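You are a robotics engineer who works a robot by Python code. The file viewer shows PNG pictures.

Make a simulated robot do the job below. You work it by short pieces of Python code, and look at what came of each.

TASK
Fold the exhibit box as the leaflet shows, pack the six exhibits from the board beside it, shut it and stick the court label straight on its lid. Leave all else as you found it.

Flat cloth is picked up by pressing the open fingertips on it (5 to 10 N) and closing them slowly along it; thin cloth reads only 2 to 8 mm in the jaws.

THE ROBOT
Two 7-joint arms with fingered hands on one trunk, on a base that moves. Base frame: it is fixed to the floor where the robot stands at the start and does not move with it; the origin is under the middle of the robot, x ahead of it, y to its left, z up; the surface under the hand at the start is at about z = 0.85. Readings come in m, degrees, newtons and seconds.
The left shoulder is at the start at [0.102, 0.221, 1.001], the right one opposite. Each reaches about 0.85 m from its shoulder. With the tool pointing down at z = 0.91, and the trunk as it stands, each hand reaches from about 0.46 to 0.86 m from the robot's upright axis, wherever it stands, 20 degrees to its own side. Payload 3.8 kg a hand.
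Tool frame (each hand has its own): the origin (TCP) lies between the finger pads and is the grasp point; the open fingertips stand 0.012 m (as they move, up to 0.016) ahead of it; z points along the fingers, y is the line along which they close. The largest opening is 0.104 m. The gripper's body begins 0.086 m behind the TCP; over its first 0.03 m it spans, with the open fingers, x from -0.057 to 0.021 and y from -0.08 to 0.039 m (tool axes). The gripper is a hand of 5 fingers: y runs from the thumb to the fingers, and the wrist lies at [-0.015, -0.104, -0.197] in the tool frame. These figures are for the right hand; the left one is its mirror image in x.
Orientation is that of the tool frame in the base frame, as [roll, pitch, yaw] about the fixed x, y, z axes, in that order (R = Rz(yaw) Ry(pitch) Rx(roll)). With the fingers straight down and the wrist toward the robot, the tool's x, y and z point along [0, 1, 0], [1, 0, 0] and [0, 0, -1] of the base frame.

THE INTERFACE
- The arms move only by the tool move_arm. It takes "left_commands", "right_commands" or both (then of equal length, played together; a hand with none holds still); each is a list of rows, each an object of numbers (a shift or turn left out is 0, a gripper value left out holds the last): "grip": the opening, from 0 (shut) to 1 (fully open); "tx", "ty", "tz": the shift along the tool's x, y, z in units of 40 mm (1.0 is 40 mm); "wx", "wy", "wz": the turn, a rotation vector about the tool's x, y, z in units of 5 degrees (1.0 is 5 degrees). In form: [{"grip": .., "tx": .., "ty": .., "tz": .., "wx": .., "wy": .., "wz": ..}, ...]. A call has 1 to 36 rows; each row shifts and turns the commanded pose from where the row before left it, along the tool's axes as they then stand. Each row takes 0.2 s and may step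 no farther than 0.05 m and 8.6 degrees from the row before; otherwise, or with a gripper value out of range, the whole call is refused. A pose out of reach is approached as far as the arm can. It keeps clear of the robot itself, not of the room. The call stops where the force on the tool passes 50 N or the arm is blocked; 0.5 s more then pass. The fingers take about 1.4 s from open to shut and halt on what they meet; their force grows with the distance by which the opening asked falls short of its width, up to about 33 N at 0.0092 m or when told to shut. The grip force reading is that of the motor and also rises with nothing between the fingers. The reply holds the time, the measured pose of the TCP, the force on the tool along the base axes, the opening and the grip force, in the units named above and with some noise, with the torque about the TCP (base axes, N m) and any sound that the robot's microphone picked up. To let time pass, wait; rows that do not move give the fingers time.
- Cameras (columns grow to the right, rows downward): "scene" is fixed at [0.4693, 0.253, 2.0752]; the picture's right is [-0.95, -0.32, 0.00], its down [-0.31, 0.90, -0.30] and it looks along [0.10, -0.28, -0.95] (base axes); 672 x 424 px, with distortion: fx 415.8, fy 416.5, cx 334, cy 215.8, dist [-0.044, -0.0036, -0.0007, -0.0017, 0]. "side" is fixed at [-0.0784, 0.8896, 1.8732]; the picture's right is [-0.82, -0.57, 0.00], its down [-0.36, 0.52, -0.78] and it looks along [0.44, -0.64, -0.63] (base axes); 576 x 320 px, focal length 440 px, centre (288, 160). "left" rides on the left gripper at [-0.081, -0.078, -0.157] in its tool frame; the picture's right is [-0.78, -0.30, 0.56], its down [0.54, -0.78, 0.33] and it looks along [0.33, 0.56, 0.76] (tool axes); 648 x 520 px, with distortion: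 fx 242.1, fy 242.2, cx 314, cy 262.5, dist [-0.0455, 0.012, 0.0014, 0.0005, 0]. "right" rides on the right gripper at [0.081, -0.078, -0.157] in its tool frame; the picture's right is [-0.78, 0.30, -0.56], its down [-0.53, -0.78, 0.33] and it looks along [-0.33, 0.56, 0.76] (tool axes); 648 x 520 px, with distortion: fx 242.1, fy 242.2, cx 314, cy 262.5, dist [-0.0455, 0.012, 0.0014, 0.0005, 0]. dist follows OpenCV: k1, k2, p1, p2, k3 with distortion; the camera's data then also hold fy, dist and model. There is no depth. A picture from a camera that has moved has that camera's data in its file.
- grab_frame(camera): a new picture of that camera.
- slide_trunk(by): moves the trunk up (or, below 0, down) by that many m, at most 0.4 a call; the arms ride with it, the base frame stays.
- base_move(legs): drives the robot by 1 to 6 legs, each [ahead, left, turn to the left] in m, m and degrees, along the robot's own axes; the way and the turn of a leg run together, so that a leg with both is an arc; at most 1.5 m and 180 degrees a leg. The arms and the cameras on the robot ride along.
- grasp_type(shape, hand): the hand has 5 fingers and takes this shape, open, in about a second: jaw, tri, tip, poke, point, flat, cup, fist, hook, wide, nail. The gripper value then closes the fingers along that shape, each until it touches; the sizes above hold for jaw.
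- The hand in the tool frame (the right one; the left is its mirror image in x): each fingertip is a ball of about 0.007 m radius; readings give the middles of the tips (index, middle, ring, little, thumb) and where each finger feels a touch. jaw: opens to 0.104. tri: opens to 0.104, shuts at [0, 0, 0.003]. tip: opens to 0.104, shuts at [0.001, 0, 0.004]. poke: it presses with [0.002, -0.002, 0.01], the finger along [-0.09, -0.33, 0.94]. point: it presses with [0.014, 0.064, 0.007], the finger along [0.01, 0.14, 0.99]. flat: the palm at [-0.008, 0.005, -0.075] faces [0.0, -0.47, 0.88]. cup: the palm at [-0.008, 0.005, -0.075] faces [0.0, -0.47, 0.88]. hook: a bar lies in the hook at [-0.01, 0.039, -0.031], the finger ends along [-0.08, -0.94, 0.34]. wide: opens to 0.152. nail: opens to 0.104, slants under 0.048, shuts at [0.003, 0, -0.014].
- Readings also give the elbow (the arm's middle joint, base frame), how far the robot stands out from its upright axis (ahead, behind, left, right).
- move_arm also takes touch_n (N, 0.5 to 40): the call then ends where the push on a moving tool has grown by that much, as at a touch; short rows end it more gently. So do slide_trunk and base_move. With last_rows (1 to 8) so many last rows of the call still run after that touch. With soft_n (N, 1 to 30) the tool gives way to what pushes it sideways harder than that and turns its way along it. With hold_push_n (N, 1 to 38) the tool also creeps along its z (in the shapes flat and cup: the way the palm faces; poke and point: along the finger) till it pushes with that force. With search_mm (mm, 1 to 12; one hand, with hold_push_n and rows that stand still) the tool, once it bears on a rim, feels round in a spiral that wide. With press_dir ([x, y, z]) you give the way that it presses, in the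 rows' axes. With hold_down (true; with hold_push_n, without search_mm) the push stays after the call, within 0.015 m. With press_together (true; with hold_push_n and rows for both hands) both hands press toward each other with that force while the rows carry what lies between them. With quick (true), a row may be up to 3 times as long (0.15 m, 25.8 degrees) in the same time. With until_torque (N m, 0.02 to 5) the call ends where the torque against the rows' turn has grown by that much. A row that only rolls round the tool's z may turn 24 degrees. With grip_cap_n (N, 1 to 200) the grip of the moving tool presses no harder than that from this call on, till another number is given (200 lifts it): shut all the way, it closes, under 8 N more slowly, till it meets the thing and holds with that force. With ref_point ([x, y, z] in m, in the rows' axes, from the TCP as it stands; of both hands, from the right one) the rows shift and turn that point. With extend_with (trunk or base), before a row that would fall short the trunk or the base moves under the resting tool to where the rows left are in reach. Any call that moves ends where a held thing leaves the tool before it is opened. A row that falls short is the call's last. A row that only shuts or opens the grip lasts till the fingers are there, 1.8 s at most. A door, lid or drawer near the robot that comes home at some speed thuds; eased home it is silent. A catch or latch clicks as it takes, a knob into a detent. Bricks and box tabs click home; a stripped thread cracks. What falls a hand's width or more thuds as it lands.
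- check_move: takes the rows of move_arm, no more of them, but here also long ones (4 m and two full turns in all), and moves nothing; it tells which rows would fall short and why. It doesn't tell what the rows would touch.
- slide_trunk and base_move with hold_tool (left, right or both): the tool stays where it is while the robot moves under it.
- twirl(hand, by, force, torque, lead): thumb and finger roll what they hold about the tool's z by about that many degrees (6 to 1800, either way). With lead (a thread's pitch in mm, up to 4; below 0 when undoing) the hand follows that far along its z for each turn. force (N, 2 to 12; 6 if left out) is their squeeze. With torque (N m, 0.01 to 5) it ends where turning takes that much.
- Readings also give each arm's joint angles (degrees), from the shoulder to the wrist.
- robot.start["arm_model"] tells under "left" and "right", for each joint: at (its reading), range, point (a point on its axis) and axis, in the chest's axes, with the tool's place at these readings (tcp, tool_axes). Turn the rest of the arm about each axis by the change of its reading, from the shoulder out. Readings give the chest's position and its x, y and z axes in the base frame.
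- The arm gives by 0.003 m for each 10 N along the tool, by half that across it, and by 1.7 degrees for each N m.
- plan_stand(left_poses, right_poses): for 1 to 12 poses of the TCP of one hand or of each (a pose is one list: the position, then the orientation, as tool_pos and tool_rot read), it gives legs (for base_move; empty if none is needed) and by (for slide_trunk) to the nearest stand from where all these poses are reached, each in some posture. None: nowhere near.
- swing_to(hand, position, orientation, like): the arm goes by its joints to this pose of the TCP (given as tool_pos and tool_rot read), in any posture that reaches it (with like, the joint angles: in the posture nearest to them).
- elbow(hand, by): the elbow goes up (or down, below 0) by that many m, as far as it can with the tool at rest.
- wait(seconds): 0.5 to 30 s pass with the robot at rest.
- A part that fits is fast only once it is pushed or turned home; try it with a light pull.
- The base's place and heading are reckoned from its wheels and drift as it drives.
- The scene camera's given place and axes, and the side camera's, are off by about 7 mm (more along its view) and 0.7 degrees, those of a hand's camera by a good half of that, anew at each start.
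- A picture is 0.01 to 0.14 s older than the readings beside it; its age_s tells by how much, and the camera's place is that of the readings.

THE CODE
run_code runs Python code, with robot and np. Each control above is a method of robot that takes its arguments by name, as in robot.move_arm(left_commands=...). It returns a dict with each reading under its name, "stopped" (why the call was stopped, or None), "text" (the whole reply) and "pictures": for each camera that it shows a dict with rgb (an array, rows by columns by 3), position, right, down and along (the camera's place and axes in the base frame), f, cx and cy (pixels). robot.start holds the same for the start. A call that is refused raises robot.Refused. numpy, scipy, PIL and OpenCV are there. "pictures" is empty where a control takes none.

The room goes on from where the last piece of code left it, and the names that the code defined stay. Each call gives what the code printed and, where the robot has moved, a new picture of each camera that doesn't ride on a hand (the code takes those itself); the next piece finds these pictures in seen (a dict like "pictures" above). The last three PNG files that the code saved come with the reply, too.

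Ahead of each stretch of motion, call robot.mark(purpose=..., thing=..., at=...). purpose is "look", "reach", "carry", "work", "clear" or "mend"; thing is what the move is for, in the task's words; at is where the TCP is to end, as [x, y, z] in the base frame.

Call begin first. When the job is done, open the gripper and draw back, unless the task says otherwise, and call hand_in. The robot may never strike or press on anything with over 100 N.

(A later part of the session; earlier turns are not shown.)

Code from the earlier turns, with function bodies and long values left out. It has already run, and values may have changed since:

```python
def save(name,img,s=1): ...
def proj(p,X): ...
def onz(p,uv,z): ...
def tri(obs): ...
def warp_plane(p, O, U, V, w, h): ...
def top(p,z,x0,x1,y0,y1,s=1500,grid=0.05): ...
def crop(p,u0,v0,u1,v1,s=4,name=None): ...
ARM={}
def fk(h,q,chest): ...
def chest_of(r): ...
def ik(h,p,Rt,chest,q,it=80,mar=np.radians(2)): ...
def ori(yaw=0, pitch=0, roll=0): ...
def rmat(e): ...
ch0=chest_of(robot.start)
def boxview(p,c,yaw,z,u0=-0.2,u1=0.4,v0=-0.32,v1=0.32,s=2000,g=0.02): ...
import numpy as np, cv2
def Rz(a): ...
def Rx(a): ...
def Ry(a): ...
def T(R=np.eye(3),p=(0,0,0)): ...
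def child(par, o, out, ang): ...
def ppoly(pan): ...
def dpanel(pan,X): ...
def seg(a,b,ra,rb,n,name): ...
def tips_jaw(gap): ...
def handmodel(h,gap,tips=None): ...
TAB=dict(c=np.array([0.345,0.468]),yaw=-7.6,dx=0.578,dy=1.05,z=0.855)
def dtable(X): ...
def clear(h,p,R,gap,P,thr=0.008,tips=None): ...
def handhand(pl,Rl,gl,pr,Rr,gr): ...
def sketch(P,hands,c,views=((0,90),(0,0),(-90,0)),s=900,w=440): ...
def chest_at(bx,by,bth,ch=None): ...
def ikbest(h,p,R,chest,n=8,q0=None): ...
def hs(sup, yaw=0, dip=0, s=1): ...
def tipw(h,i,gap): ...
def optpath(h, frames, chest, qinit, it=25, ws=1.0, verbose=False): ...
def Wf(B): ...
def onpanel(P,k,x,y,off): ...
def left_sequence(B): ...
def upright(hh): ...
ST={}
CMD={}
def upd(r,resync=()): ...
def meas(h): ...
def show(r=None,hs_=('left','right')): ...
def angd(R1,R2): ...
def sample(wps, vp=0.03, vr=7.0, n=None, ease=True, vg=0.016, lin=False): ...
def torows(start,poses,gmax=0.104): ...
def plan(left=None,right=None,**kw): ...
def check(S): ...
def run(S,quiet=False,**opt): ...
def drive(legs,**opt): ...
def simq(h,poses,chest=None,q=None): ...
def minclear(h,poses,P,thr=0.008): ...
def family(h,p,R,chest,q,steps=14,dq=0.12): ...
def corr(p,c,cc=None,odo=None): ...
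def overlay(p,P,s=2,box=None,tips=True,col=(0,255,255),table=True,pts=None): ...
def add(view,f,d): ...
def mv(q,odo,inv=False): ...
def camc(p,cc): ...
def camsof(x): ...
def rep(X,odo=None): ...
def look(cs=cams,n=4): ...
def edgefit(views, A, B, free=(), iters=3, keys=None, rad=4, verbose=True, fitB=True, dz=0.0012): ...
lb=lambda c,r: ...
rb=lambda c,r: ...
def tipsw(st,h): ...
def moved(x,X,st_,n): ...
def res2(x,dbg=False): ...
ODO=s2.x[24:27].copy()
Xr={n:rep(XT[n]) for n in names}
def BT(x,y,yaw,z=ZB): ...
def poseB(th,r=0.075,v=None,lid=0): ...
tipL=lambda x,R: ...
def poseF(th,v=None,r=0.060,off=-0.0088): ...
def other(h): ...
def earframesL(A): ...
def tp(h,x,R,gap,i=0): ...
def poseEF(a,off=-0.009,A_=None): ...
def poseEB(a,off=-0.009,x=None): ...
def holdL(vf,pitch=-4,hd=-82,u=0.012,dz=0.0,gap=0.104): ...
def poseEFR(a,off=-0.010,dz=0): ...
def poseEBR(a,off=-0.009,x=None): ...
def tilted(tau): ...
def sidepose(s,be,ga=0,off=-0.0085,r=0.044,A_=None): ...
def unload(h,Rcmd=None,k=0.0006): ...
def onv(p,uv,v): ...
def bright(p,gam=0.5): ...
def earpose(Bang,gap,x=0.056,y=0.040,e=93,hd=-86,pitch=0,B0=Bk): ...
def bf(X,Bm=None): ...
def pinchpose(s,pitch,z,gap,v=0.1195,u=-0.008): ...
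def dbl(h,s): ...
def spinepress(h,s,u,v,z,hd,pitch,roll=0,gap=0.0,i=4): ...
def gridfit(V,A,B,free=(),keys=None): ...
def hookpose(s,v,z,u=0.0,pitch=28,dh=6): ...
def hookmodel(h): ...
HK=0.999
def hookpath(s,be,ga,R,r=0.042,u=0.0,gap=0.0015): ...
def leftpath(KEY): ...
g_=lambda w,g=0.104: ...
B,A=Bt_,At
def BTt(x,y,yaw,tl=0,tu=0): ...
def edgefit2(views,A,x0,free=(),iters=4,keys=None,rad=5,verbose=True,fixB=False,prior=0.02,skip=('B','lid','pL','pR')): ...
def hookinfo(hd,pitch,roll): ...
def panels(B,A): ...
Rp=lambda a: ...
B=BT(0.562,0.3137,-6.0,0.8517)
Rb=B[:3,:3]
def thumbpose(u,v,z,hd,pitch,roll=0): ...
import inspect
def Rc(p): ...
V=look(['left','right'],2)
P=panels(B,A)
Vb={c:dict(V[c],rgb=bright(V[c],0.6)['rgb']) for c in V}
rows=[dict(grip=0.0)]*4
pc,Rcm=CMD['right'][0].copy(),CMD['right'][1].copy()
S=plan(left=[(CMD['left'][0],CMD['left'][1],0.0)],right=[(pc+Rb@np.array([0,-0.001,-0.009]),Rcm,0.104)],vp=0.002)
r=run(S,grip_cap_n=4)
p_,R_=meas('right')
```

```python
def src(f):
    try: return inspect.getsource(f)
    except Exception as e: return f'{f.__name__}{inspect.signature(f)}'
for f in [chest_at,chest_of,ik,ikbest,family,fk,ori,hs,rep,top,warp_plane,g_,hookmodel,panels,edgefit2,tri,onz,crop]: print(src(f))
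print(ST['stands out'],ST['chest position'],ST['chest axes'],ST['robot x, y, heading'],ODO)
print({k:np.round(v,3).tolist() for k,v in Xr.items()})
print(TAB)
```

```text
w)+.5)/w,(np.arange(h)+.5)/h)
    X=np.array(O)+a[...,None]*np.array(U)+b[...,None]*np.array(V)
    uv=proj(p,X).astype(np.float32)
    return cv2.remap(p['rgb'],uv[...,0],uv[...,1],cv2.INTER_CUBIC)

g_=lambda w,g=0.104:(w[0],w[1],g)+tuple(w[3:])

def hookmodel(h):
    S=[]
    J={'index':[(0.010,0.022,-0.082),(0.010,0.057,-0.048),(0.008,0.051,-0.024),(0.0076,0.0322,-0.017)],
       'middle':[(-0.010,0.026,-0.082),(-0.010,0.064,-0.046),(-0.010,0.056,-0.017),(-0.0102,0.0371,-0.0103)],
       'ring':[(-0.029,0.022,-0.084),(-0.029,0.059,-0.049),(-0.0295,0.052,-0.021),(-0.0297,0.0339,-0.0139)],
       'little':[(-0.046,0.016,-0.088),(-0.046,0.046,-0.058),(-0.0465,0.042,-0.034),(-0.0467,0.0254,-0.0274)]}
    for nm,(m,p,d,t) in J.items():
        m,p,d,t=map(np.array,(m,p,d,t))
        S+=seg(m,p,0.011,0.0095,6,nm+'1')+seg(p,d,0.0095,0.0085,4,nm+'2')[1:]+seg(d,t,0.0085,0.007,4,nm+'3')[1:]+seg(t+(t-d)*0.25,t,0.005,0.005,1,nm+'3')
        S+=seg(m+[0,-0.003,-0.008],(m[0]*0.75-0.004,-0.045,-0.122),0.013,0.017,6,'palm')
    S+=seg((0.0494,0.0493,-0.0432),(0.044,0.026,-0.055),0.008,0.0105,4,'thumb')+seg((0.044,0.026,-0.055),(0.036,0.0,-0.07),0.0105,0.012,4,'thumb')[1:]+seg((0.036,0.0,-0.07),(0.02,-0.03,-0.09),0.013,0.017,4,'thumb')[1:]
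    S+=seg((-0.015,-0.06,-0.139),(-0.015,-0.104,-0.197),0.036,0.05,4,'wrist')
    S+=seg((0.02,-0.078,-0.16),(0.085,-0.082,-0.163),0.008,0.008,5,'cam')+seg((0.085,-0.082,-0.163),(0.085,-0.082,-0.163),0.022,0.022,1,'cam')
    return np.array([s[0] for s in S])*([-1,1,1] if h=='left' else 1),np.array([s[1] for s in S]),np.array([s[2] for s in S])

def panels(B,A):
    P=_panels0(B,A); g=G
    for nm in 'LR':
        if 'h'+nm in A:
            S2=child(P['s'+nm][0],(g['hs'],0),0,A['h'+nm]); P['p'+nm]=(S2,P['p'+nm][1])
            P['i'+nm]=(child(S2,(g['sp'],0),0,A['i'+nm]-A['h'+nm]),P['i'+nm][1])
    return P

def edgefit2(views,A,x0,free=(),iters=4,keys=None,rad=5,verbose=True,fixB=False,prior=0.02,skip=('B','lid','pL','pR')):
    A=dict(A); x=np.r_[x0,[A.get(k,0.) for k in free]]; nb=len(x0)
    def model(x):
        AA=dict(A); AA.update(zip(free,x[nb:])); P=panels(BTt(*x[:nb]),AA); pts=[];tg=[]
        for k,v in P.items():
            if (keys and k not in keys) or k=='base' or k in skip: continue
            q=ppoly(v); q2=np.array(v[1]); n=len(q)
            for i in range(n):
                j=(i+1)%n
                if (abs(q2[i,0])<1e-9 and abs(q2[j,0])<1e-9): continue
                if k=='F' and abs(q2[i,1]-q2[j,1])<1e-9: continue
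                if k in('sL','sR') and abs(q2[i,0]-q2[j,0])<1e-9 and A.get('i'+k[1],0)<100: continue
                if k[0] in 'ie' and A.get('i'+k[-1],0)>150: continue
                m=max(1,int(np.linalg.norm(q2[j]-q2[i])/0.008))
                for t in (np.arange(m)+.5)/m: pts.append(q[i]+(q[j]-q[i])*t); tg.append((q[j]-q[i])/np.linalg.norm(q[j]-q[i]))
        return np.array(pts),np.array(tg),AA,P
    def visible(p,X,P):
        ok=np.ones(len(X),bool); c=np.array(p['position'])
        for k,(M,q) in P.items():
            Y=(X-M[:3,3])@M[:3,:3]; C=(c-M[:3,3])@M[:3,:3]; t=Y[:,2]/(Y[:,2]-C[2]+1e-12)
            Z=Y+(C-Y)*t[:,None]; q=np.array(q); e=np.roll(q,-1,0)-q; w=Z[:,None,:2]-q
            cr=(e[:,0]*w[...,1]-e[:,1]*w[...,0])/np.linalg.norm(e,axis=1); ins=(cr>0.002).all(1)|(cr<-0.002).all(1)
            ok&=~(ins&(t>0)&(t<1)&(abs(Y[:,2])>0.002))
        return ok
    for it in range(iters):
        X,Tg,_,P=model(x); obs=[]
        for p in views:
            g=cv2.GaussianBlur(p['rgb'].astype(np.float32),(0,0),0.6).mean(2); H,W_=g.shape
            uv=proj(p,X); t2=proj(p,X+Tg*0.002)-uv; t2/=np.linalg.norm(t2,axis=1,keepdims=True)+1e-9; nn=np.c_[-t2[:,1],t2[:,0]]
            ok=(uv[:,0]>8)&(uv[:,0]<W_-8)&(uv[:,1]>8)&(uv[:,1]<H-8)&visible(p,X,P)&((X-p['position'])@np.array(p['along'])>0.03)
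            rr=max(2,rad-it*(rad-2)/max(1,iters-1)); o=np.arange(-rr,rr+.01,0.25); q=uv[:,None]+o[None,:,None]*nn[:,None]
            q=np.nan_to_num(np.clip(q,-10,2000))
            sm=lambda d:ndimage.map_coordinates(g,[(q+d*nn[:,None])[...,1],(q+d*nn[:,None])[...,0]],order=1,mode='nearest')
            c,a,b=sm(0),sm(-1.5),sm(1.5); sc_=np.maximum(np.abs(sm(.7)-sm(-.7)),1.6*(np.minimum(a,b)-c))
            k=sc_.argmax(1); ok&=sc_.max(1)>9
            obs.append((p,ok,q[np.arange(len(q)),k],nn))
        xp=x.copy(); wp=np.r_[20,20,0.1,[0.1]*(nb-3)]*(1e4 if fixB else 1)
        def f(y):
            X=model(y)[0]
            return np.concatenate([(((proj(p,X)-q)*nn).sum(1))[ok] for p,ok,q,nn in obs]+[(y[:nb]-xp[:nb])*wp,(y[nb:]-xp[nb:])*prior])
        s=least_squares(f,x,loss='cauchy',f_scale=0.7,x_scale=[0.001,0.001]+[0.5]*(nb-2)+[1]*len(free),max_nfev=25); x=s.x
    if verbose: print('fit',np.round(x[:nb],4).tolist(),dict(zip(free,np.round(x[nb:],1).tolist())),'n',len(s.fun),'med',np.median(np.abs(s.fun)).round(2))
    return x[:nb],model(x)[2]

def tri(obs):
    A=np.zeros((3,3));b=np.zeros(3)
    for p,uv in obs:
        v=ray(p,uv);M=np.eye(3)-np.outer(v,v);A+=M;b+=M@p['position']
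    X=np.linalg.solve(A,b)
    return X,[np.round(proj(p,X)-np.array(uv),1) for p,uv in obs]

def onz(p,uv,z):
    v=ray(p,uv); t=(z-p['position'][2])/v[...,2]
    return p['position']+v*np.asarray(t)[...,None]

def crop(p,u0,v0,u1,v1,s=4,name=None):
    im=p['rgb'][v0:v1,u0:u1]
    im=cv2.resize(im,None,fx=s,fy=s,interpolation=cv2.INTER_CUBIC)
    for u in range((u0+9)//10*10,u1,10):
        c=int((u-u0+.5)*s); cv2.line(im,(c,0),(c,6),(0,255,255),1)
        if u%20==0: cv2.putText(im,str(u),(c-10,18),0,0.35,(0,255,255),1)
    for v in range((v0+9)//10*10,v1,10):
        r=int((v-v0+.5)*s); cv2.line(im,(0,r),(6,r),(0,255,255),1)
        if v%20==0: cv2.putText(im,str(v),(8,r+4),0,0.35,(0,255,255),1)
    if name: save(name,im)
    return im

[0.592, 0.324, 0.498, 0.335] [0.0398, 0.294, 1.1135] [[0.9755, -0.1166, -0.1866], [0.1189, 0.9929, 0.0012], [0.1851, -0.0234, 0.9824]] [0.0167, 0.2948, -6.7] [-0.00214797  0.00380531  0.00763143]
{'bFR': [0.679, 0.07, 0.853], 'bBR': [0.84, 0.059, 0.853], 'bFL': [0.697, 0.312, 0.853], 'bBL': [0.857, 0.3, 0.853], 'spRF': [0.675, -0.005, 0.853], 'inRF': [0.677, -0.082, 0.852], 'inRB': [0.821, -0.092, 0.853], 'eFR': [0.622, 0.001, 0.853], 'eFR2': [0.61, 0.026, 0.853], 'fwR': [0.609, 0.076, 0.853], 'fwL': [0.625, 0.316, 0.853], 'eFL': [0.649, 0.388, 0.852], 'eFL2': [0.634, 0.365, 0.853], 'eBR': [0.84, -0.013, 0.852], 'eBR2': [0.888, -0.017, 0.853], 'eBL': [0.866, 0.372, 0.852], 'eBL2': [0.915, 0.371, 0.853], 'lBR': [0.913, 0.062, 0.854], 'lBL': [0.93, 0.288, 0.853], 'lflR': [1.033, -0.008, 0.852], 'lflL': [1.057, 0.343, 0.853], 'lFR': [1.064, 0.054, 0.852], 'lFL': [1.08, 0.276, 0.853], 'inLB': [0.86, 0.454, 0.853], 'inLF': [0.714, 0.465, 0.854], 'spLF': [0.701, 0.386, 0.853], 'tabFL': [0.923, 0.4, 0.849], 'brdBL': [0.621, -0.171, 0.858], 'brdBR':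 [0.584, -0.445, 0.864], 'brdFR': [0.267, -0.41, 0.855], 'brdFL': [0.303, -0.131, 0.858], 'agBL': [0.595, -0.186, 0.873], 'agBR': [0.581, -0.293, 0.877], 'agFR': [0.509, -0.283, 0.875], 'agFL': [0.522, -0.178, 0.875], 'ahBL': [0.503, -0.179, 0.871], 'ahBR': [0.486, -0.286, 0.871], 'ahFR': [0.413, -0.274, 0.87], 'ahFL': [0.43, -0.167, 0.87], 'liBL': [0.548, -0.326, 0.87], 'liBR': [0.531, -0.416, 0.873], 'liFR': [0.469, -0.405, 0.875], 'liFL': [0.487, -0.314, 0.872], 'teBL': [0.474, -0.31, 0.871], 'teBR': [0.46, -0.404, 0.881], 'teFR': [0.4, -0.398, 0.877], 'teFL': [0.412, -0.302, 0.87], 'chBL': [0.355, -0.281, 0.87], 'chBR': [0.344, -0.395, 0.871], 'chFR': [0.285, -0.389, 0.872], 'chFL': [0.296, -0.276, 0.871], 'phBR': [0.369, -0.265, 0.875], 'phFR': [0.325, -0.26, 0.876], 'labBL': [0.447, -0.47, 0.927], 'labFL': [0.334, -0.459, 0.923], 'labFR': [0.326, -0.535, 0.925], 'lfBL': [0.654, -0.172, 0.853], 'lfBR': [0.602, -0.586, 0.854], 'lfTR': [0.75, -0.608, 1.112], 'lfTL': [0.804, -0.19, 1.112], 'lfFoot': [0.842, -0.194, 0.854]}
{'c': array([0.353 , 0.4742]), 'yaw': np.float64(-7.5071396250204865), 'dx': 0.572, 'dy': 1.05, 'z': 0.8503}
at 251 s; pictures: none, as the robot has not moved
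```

```python
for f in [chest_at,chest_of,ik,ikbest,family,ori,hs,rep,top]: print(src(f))
V=look(['scene','side'],8)
print(ST['text'][-900:])
save('t.png',crop(V['scene'],300,70,510,260,6))
im=crop(V['scene'],0,0,672,424,2)
for x in np.arange(-0.8,0.41,0.2):
    for y in np.arange(-1.2,0.81,0.2):
        uv=proj(V['scene'],[x,y,0])*2
        cv2.circle(im,(int(uv[0]),int(uv[1])),2,(0,255,255),-1); cv2.putText(im,f'{x:.1f},{y:.1f}',(int(uv[0]),int(uv[1])),0,0.35,(255,255,255),1)
save('f.png',im)
```

```text
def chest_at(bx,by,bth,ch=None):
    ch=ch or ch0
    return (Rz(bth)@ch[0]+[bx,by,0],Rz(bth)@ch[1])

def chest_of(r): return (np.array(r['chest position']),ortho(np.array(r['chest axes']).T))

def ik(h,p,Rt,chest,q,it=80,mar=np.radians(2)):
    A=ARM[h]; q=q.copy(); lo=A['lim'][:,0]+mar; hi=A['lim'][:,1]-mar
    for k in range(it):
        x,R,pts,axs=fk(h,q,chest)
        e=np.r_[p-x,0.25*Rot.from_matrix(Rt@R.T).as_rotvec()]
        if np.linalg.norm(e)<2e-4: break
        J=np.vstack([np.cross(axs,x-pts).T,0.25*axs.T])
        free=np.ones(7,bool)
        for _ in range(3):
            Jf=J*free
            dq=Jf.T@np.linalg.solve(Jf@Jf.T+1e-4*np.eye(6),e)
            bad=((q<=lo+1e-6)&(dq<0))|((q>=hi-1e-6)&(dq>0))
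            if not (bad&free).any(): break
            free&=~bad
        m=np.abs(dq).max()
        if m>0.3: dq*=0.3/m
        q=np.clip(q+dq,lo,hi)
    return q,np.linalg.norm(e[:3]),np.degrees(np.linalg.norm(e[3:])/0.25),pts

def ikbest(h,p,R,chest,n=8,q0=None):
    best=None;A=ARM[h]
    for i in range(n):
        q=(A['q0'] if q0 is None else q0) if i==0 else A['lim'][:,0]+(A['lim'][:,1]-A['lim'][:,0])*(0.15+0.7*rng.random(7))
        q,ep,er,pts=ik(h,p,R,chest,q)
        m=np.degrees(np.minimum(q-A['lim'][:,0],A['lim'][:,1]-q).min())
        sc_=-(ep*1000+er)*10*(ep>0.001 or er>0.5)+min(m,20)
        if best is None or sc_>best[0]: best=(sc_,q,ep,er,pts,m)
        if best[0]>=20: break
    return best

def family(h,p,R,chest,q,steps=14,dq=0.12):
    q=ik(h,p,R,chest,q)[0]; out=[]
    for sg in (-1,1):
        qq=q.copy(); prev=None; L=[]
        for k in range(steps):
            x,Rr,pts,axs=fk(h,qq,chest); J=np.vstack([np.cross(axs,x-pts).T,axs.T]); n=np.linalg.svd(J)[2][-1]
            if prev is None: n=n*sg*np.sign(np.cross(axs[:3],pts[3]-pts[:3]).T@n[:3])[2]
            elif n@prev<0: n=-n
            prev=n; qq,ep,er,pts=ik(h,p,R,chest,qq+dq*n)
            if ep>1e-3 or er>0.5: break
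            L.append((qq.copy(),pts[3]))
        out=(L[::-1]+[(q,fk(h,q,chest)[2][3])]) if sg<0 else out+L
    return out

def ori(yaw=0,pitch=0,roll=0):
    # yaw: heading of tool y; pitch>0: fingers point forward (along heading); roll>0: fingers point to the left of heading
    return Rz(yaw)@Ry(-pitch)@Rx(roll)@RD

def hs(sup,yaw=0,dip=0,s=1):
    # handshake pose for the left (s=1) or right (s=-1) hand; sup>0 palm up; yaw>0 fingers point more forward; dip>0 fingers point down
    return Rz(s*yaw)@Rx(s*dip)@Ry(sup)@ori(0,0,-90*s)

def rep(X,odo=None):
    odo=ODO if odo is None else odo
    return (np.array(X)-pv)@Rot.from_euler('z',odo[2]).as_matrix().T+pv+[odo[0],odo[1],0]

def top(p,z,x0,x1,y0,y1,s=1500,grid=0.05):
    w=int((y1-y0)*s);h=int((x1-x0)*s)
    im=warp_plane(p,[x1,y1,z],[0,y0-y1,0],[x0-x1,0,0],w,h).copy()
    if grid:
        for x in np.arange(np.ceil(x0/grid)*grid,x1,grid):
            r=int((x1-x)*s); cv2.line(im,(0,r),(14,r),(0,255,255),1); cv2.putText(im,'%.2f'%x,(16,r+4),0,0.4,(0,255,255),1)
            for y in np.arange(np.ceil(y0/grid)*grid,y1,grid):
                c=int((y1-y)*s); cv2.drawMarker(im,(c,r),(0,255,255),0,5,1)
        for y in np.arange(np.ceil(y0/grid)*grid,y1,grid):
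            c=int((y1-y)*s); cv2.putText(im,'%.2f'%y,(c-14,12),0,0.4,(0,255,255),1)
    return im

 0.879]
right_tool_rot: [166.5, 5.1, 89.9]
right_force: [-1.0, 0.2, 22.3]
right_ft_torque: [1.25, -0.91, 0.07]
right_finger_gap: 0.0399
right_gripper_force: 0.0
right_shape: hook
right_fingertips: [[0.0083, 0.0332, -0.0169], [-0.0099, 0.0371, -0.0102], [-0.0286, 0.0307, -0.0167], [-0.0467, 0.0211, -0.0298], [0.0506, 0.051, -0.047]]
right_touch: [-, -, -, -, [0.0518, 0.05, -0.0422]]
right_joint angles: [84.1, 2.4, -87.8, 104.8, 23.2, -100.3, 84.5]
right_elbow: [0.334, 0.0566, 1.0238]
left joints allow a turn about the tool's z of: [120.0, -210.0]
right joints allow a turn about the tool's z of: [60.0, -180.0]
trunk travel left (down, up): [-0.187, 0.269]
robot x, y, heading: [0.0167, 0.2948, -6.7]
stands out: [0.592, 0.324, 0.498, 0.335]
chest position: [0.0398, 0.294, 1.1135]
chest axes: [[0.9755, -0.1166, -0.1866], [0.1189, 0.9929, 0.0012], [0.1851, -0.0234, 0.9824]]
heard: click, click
at 251 s; pictures: t.png, f.png
```

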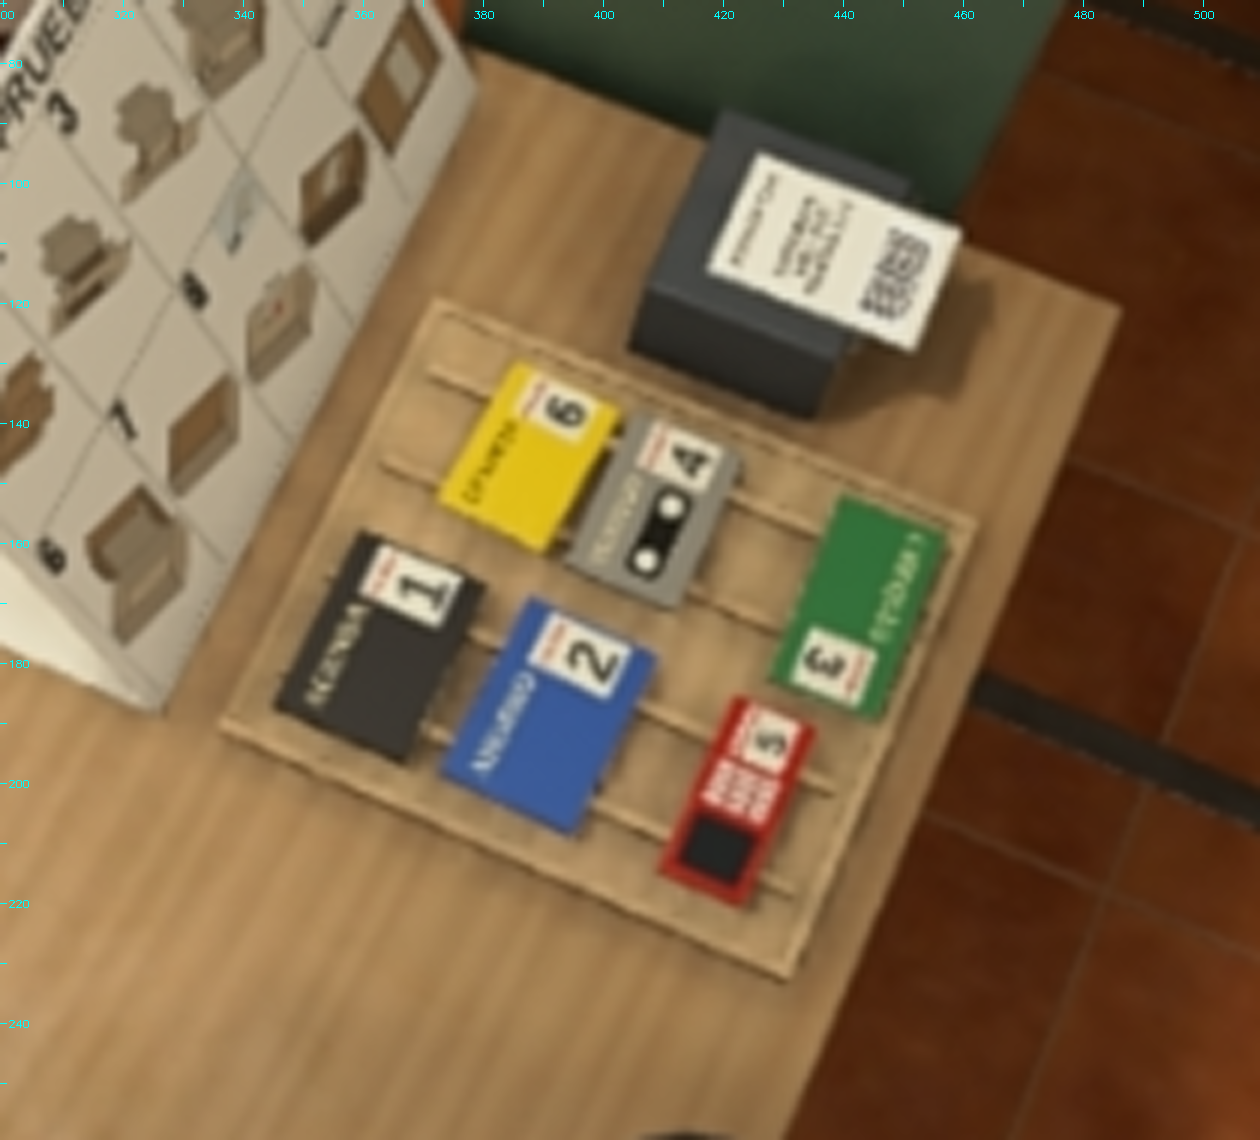

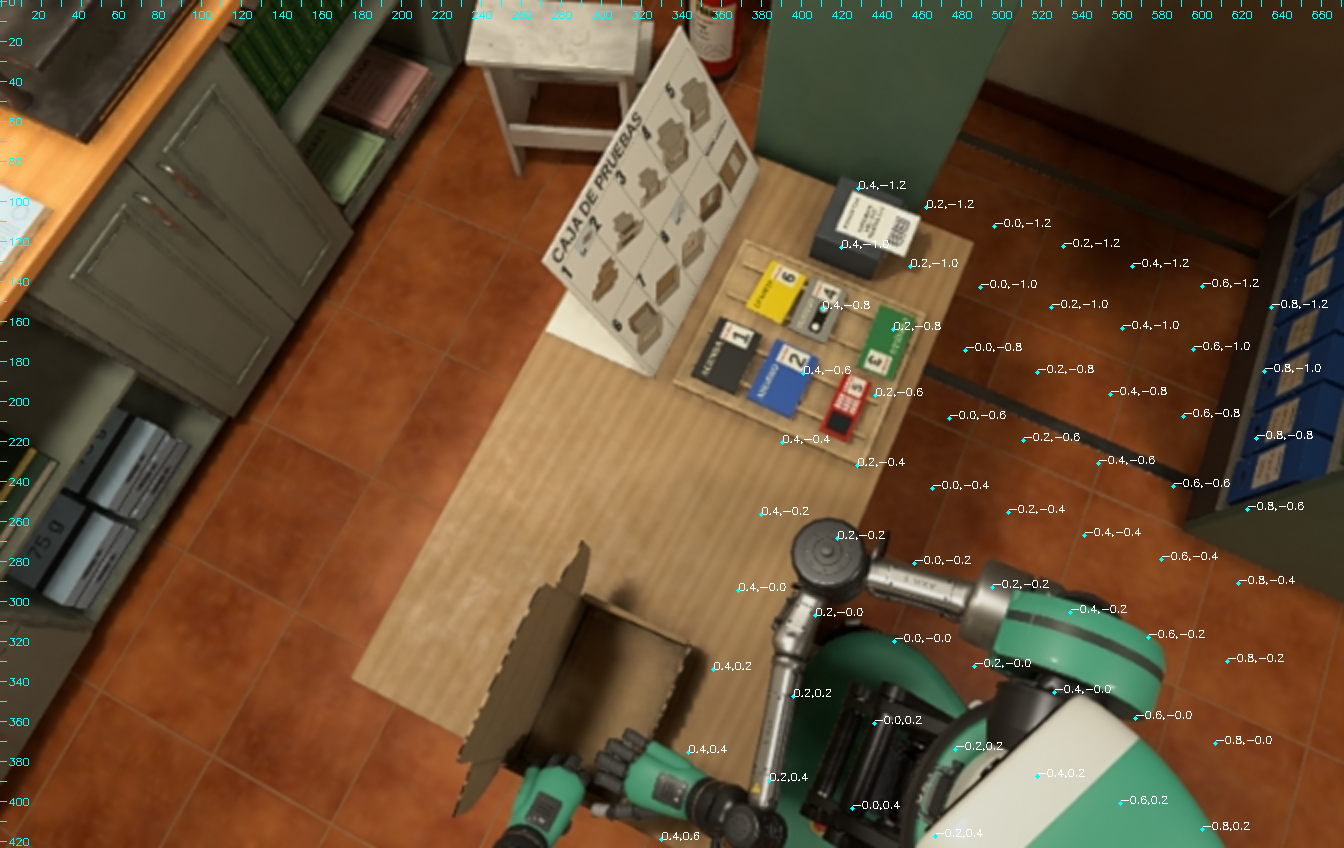

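```python
bx0,by0,bt0=ST['robot x, y, heading']; cp0,cR0=chest_of(ST)
chrel=(Rz(-bt0)@(cp0-[bx0,by0,0]),Rz(-bt0)@cR0)
def chestB(bx,by,bt,dz=0): return (Rz(bt)@chrel[0]+[bx,by,dz],Rz(bt)@chrel[1])
items={'ag':(0.552,-0.235),'ah':(0.458,-0.226),'li':(0.509,-0.365),'te':(0.436,-0.353),'ch':(0.32,-0.335),'ph':(0.352,-0.212)}
def keyposes(Bx):
    Wk=Wf(Bx); Rk=Bx[:3,:3]; K=[]
    for k,(x,y) in items.items():
        K.append(('pick'+k,'right',np.array([x,y,0.868]),ori(-8)))
    for nm,v in(('R',-0.05),('L',0.048)):
        K.append(('put'+nm,'right',Wk(0.012,v,0.012),Rk@ori(90))); K.append(('over'+nm,'right',Wk(0.012,v,0.10),Rk@ori(90)))
    K.append(('tuckR','right',Wk(0.096,-0.05,0.272),Rk@ori(0,30)))
    K.append(('tuckL','left',Wk(0.096,0.05,0.272),Rk@ori(0,30)))
    K.append(('tuckL2','left',Wk(0.048,0.05,0.215),Rk@ori(0,95)))
    for h,s in(('left',1),('right',-1)):
        K.append(('flap0',h,Wk(0.11,s*0.16,0.16),Rk@hs(0,10,30,s))); K.append(('flap1',h,Wk(0.05,s*0.085,0.16),Rk@hs(0,25,30,s)))
    K.append(('close0','right',Wk(0.06,-0.03,0.20),Rk@ori(0,0))); K.append(('close1','right',Wk(-0.06,-0.03,0.07),Rk@ori(0,40)))
    K.append(('lab','right',np.array([0.342,-0.497,0.923]),ori(-7,70))); K.append(('labput','right',Wk(-0.045,-0.01,0.09),Rk@ori(0,70)))
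    return K
def evalstand(bx,by,bt,Bx,dz=0):
    ch=chestB(bx,by,bt,dz); out=[]
    for nm,h,p,R in keyposes(Bx):
        b=ikbest(h,p,R,ch,6,np.radians([40,20,-30,80,0,-40,0]))
        out.append(f"{nm}{h[0]}:{'X%d'%(b[2]*1000) if b[2]>0.001 or b[3]>0.5 else int(b[5])}")
    return ' '.join(out)
for st in [(-0.10,0.05,-7),(-0.06,0.05,-7),(-0.06,0.12,-7),(-0.06,0.0,0),(-0.06,0.2,-7)]:
    for dz in (0,-0.08):
        print(st,dz,evalstand(*st,BT(0.45,0.13,-7,0.8517),dz))
print(ARM['left']['q0'],ARM['right']['q0'],ch0)
```

```text
(-0.1, 0.05, -7) 0 pickagr:31 pickahr:20 picklir:33 pickter:28 pickchr:15 pickphr:13 putRr:26 overRr:24 putLr:9 overLr:13 tuckRr:22 tuckLl:23 tuckL2l:25 flap0l:39 flap1l:26 flap0r:20 flap1r:12 close0r:6 close1r:10 labr:37 labputr:25
(-0.1, 0.05, -7) -0.08 pickagr:22 pickahr:22 picklir:24 pickter:29 pickchr:15 pickphr:13 putRr:24 overRr:26 putLr:10 overLr:6 tuckRr:19 tuckLl:28 tuckL2l:19 flap0l:31 flap1l:25 flap0r:40 flap1r:20 close0r:17 close1r:15 labr:29 labputr:21
(-0.06, 0.05, -7) 0 pickagr:26 pickahr:28 picklir:30 pickter:27 pickchr:8 pickphr:5 putRr:31 overRr:23 putLr:22 overLr:20 tuckRr:31 tuckLl:25 tuckL2l:18 flap0l:37 flap1l:18 flap0r:21 flap1r:11 close0r:2 close1r:19 labr:33 labputr:11
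(-0.06, 0.05, -7) -0.08 pickagr:34 pickahr:23 picklir:20 pickter:32 pickchr:8 pickphr:5 putRr:23 overRr:17 putLr:21 overLr:21 tuckRr:28 tuckLl:33 tuckL2l:11 flap0l:29 flap1l:19 flap0r:20 flap1r:23 close0r:8 close1r:11 labr:25 labputr:22
(-0.06, 0.12, -7) 0 pickagr:30 pickahr:22 picklir:36 pickter:34 pickchr:17 pickphr:9 putRr:30 overRr:21 putLr:25 overLr:23 tuckRr:20 tuckLl:29 tuckL2l:22 flap0l:37 flap1l:16 flap0r:30 flap1r:17 close0r:31 close1r:14 labr:32 labputr:26
(-0.06, 0.12, -7) -0.08 pickagr:20 pickahr:24 picklir:26 pickter:22 pickchr:17 pickphr:9 putRr:22 overRr:23 putLr:23 overLr:26 tuckRr:13 tuckLl:20 tuckL2l:15 flap0l:28 flap1l:17 flap0r:28 flap1r:19 close0r:8 close1r:11 labr:20 labputr:10
(-0.06, 0.0, 0) 0 pickagr:21 pickahr:17 picklir:26 pickter:22 pickchr:X8 pickphr:X7 putRr:31 overRr:23 putLr:22 overLr:22 tuckRr:12 tuckLl:22 tuckL2l:22 flap0l:36 flap1l:26 flap0r:20 flap1r:20 close0r:11 close1r:7 labr:23 labputr:6
(-0.06, 0.0, 0) -0.08 pickagr:22 pickahr:21 picklir:29 pickter:22 pickchr:X8 pickphr:X6 putRr:24 overRr:38 putLr:23 overLr:24 tuckRr:25 tuckLl:38 tuckL2l:16 flap0l:28 flap1l:24 flap0r:31 flap1r:21 close0r:21 close1r:3 labr:14 labputr:17
(-0.06, 0.2, -7) 0 pickagr:35 pickahr:29 picklir:41 pickter:40 pickchr:31 pickphr:17 putRr:29 overRr:20 putLr:30 overLr:22 tuckRr:21 tuckLl:20 tuckL2l:30 flap0l:37 flap1l:17 flap0r:37 flap1r:17 close0r:23 close1r:3 labr:35 labputr:16
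(-0.06, 0.2, -7) -0.08 pickagr:26 pickahr:37 picklir:32 pickter:29 pickchr:25 pickphr:17 putRr:20 overRr:34 putLr:23 overLr:24 tuckRr:12 tuckLl:31 tuckL2l:17 flap0l:29 flap1l:19 flap0r:29 flap1r:19 close0r:14 close1r:X6 labr:20 labputr:7
[ 2.0949187   0.21991149 -0.88505646  1.42034895  0.99152155 -2.0100957
  0.9107128 ] [ 0.90861841  1.77639611  0.19547688  1.87657801  1.80467045 -1.62769406
  0.33929201] (array([0.0645, 0.0004, 1.0131]), array([[ 0.94585651,  0.00001623,  0.32458507],
       [ 0.00001623,  1.        , -0.00009729],
       [-0.32458507,  0.00009729,  0.9458565 ]]))
at 251 s; pictures: none, as the robot has not moved
```

```python
A.update(hL=90); A.pop('hL')
pL,RL=meas('left'); B=BT(0.562+0.0002,0.3137+0.002,-6.0,0.8517); W=Wf(B); Rb=B[:3,:3]
stand=np.array([-0.09,0.19]); dbase=np.r_[stand-[bx0,by0],0]
Bgoal=BT(0.46,0.135,-6.7,0.8517); Bmid=Bgoal.copy(); Bmid[:3,3]-=dbase
Dl=Bmid@np.linalg.inv(B)
pLc=np.r_[pL[:2],pL[2]-0.0005]; RLc=CMD['left'][1]
pLt=Dl[:3,:3]@pLc+Dl[:3,3]; RLt=Dl[:3,:3]@RLc
p_,R_=meas('right'); Rcm=CMD['right'][1]
up=(p_+Rb@np.array([-0.005,-0.012,0.075]),Rcm,0.104)
ready=np.array([0.43,-0.235,0.99])-dbase
wR=[(p_+[0,0,0.012],Rcm,0.104,0.5),up,(np.array([0.47,0.20,1.01]),ori(55,5),0.104),(np.array([0.50,0.0,1.01]),ori(15,3),0.104),(ready,ori(-8),0.104)]
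SR=sample([tuple(CMD['right'])]+wR,vp=0.035)
n=len(SR); k0=6
SL=[(pLc,RLc,0.0)]*k0+sample([(pLc,RLc,0.0),(pLt,RLt,0.0)],n=n-k0)
S={'left':SL,'right':SR}
check(S)
def Bat(i):
    p,R,_=SL[i]; M=T(R,p)@np.linalg.inv(T(RLc,pLc)); return M@B
print(minclear('right',[g_(w,HK) for w in SR],lambda i:panels(Bat(i),A),0.02))
print([handhand(*SL[i][:2],0.01,*SR[i][:2],HK)[0] for i in range(n)])
for o in simq('right',SR)[::3]: print(o)
print(simq('left',SL)[-1])
```

```text
check 23 rows: every row is in reach
left fingertips at the last pose, as now bent (base frame): [[0.562, 0.352, 0.881], [0.578, 0.349, 0.882], [0.595, 0.348, 0.884], [0.609, 0.346, 0.897], [0.57, 0.372, 0.883]]
right fingertips at the last pose, as now bent (base frame): [[0.571, -0.126, 1.005], [0.572, -0.145, 0.998], [0.564, -0.162, 1.004], [0.551, -0.179, 1.018], [0.594, -0.086, 1.035]]
[(-8.5, 0, 'iL', 'thumb'), (-7.6, 0, 'F', 'thumb'), (-6.5, 0, 'pL', 'thumb'), (-5.4, 0, 'eFL', 'thumb'), (-1.9, 0, 'sL', 'thumb'), (10.8, 0, 'F', 'little3'), (12.8, 0, 'F', 'index3'), (15.1, 0, 'F', 'index1'), (19.2, 0, 'F', 'ring3')]
[7.3, 6.4, 11.1, 19.9, 33.2, 48.4, 63.6, 79.2, 95.1, 112.0, 129.0, 145.2, 166.7, 184.6, 205.4, 230.0, 256.5, 284.6, 312.7, 341.1, 370.4, 389.5, 392.9]
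(array([  84,    1,  -88,  102,   25, -101,   82]), np.float64(0.0), np.float64(0.0), array([0.33, 0.06, 1.02]))
(array([  90,    1,  -79,  106,   32, -108,   78]), np.float64(0.0), np.float64(0.0), array([0.34, 0.06, 1.06]))
(array([ 89,  17, -70, 118,  44, -95,  59]), np.float64(0.0), np.float64(0.0), array([ 0.33, -0.02,  1.06]))
(array([ 85,  35, -59, 122,  64, -80,  32]), np.float64(0.0), np.float64(0.0), array([ 0.28, -0.11,  1.05]))
(array([ 80,  49, -51, 120,  83, -76,   8]), np.float64(0.0), np.float64(0.0), array([ 0.23, -0.16,  1.05]))
(array([ 78,  63, -47, 121,  80, -75,  17]), np.float64(0.0), np.float64(0.0), array([ 0.17, -0.2 ,  1.06]))
(array([ 76,  71, -46, 116,  76, -76,  23]), np.float64(0.0), np.float64(0.0), array([ 0.13, -0.21,  1.08]))
(array([ 76,  72, -47, 104,  70, -77,  27]), np.float64(0.0), np.float64(0.0), array([ 0.13, -0.21,  1.08]))
(array([ 67,  37, -44,  86,  91, -87, -53]), np.float64(0.0), np.float64(0.0), array([0.34, 0.64, 0.99]))
at 251 s; pictures: scene, side
```

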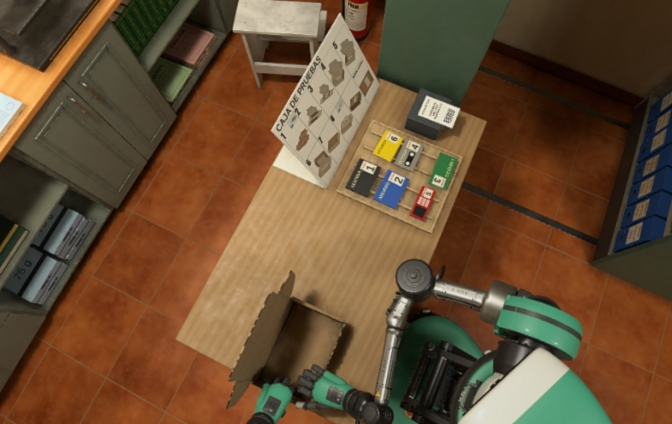

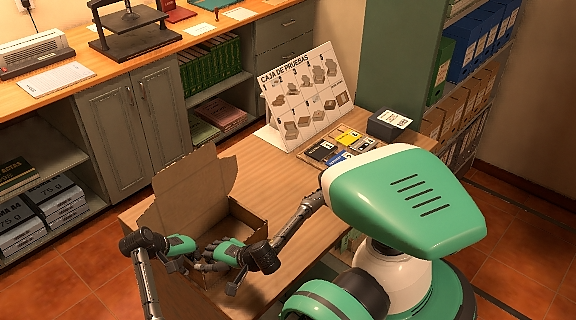

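```python
robot.mark(purpose='carry',thing='exhibit box (slide it beside the board)',at=[float(x) for x in pLt+dbase])
r=run(S,grip_cap_n=15)
```

```text
t 256.8 stopped: None
  left [0.5683, 0.3638, 0.8844] [180.0, 0.0, -6.8] err [-2.   2.   1.2] 0.0 F [-0.6, -0.3, 0.0] T [-0.02, 0.02, 0.02] gap 0.0076 15.1 q [ 66  38 -44  87  91 -88 -52] el [0.3367, 0.6464, 0.9844]
  right [0.5371, -0.1292, 0.9863] [180.0, -0.2, 82.1] err [ 0.4  1.  -3.7] 0.2 F [0.0, 0.5, -0.4] T [-0.01, 0.02, -0.03] gap 0.0399 0.0 q [ 77  72 -49 103  70 -76  28] el [0.1305, -0.2125, 1.0791]
   left_touch : [[-0.0063, 0.0069, 0.0037], [0.0109, 0.0058, 0.0038], [0.027, 0.0046, -0.0008], None, [0.0003, -0.0035, 0.0008]]
   left joints allow a turn about the tool's z of : [120.0, -210.0]
   right joints allow a turn about the tool's z of : [150.0, -110.0]
at 257 s; pictures: scene, side
```

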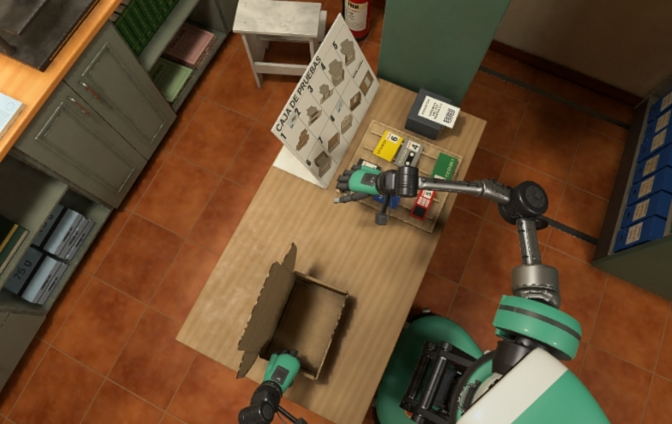

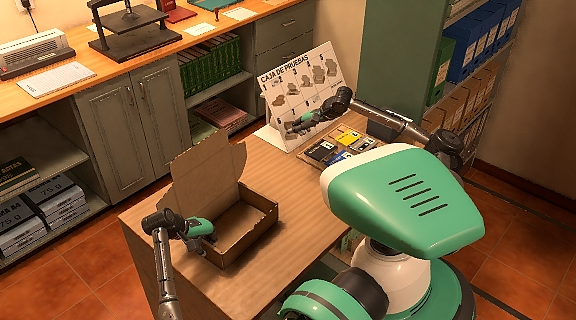

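```python
V1=look(['right','scene','side','left'],8)
save('r.png',cv2.resize(bright(V1['right'],0.8)['rgb'],None,fx=2,fy=2,interpolation=cv2.INTER_CUBIC))
O=Xr['lfTL']; U=Xr['lfTR']-Xr['lfTL']; Vv=Xr['lfBL']-Xr['lfTL']
save('l.png',warp_plane(V1['right'],O-0.05*U-0.05*Vv,U*1.1,Vv*1.1,1400,1000))
```

```text
at 257 s; pictures: r.png, l.png
```

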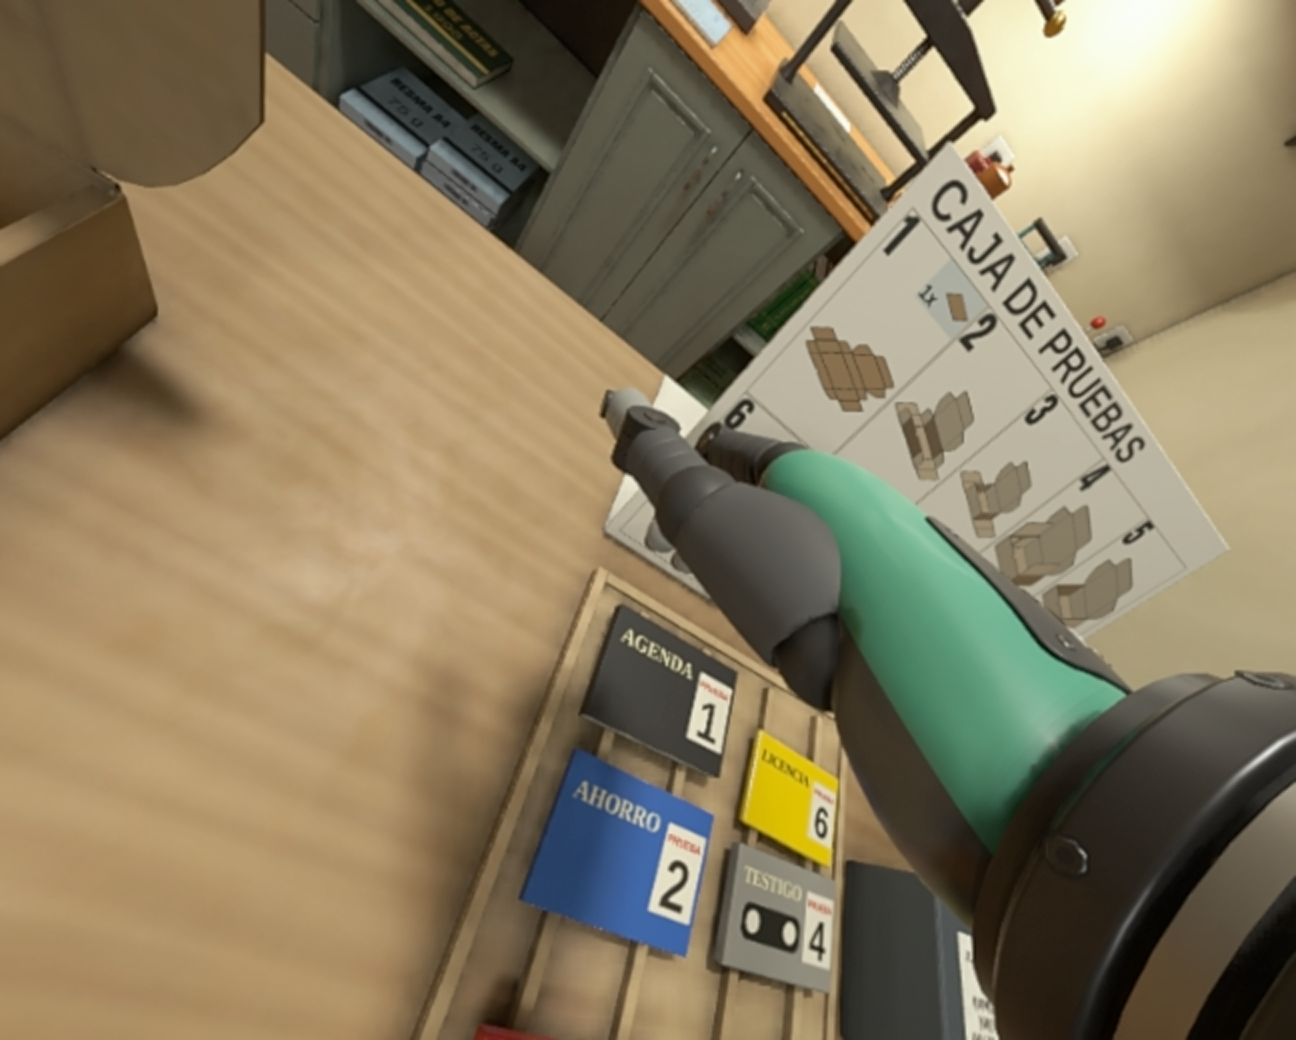

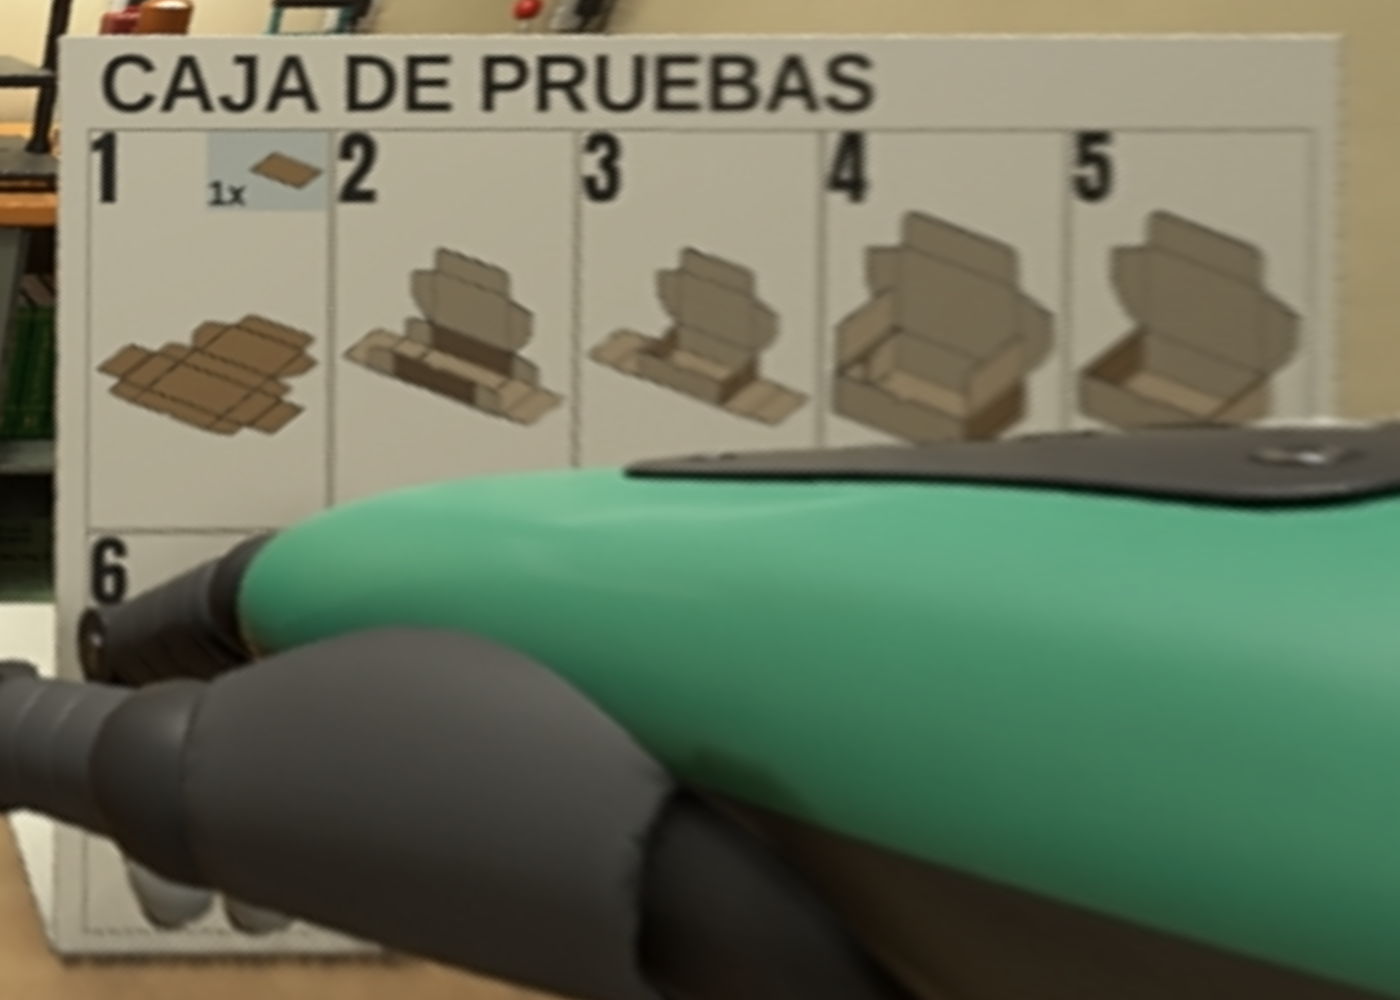

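```python
d=Rz(-bt0)@dbase
Lrel0=np.linalg.inv(T(*meas('left')[::-1]))
xb,A2=edgefit2([V1['scene'],V1['side'],V1['right'],V1['left']],A,[Bmid[0,3],Bmid[1,3],-6.7,0.0],free=('B','F','lid','flL','flR','tuck'),rad=5,iters=4)
Brel=Lrel0@BT(xb[0],xb[1],xb[2],0.8517)
r=drive([[float(d[0]),float(d[1]),0.0]])
robot.mark(purpose='reach',thing='exhibit 2 (AHORRO)',at=[0.458,-0.226,0.868])
r=robot.grasp_type(shape='jaw',hand='right'); ST.clear(); upd(r,('left','right')); CMD['right'][2]=0.104; show(r)
```

```text
fit [0.5726, 0.2453, -2.6771, 0.839] {'B': 88.1, 'F': 87.3, 'lid': -2.1, 'flL': -3.0, 'flR': 0.1, 'tuck': -2.8} n 436 med 0.56
t 258.5 stopped: None
  left [0.4625, 0.2603, 0.8838] [179.9, 0.0, -6.7] err [0. 0. 0.] 0.0 F [0.2, 0.3, -0.5] T [-0.02, 0.01, 0.04] gap 0.0086 14.9 q [ 67  38 -44  87  91 -88 -52] el [0.2309, 0.5419, 0.9868]
  right [0.43, -0.2321, 0.9878] [-179.9, -0.1, 82.2] err [0. 0. 0.] 0.0 F [0.5, -0.4, -0.1] T [-0.02, 0.01, 0.03] gap 0.0399 0.3 q [ 77  72 -49 103  70 -76  28] el [0.0243, -0.3182, 1.0814]
   left_touch : [[-0.0061, 0.0073, 0.0033], [0.0107, 0.006, 0.0033], [0.0263, 0.0054, 0.0011], None, [-0.0006, -0.0029, 0.0026]]
[-0.0903, 0.1943, -6.9] [-0.0652, 0.1934, 1.1138]
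t 259.4 stopped: None
  left [0.4603, 0.2586, 0.8854] [180.0, 0.0, -6.8] err [0. 0. 0.] 0.0 F [-0.5, 0.0, -0.8] T [-0.02, -0.01, 0.04] gap 0.0086 14.8 q [ 66  38 -44  87  91 -88 -52] el [0.2309, 0.5419, 0.9868]
  right [0.4308, -0.2344, 0.9872] [180.0, -0.2, 82.2] err [0. 0. 0.] 0.0 F [-0.3, 0.0, -0.5] T [0.02, 0.01, -0.01] gap 0.0968 0.0 q [ 77  72 -49 103  70 -76  28] el [0.0243, -0.3182, 1.0814]
   left_touch : [[-0.0059, 0.0073, 0.0048], [0.0112, 0.0061, 0.0033], [0.0262, 0.0053, 0.0012], None, [0.0002, -0.0024, 0.0018]]
at 259 s; pictures: scene, side
```

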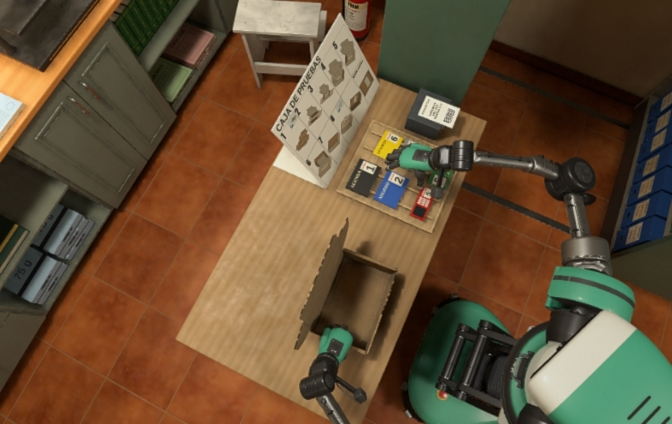

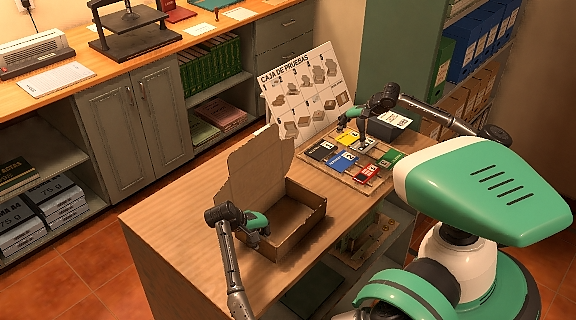

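```python
V2=look(['right','scene','side','left'],8)
save('r.png',cv2.resize(bright(V2['right'],0.8)['rgb'],None,fx=2,fy=2,interpolation=cv2.INTER_CUBIC))
save('l.png',cv2.resize(bright(V2['left'],0.7)['rgb'],None,fx=1.6,fy=1.6,interpolation=cv2.INTER_CUBIC))
save('t.png',np.hstack([top(V2[c],0.872,0.24,0.64,-0.46,-0.11,1600) for c in('right','scene','side')]))
```

```text
at 259 s; pictures: r.png, l.png, t.png
```

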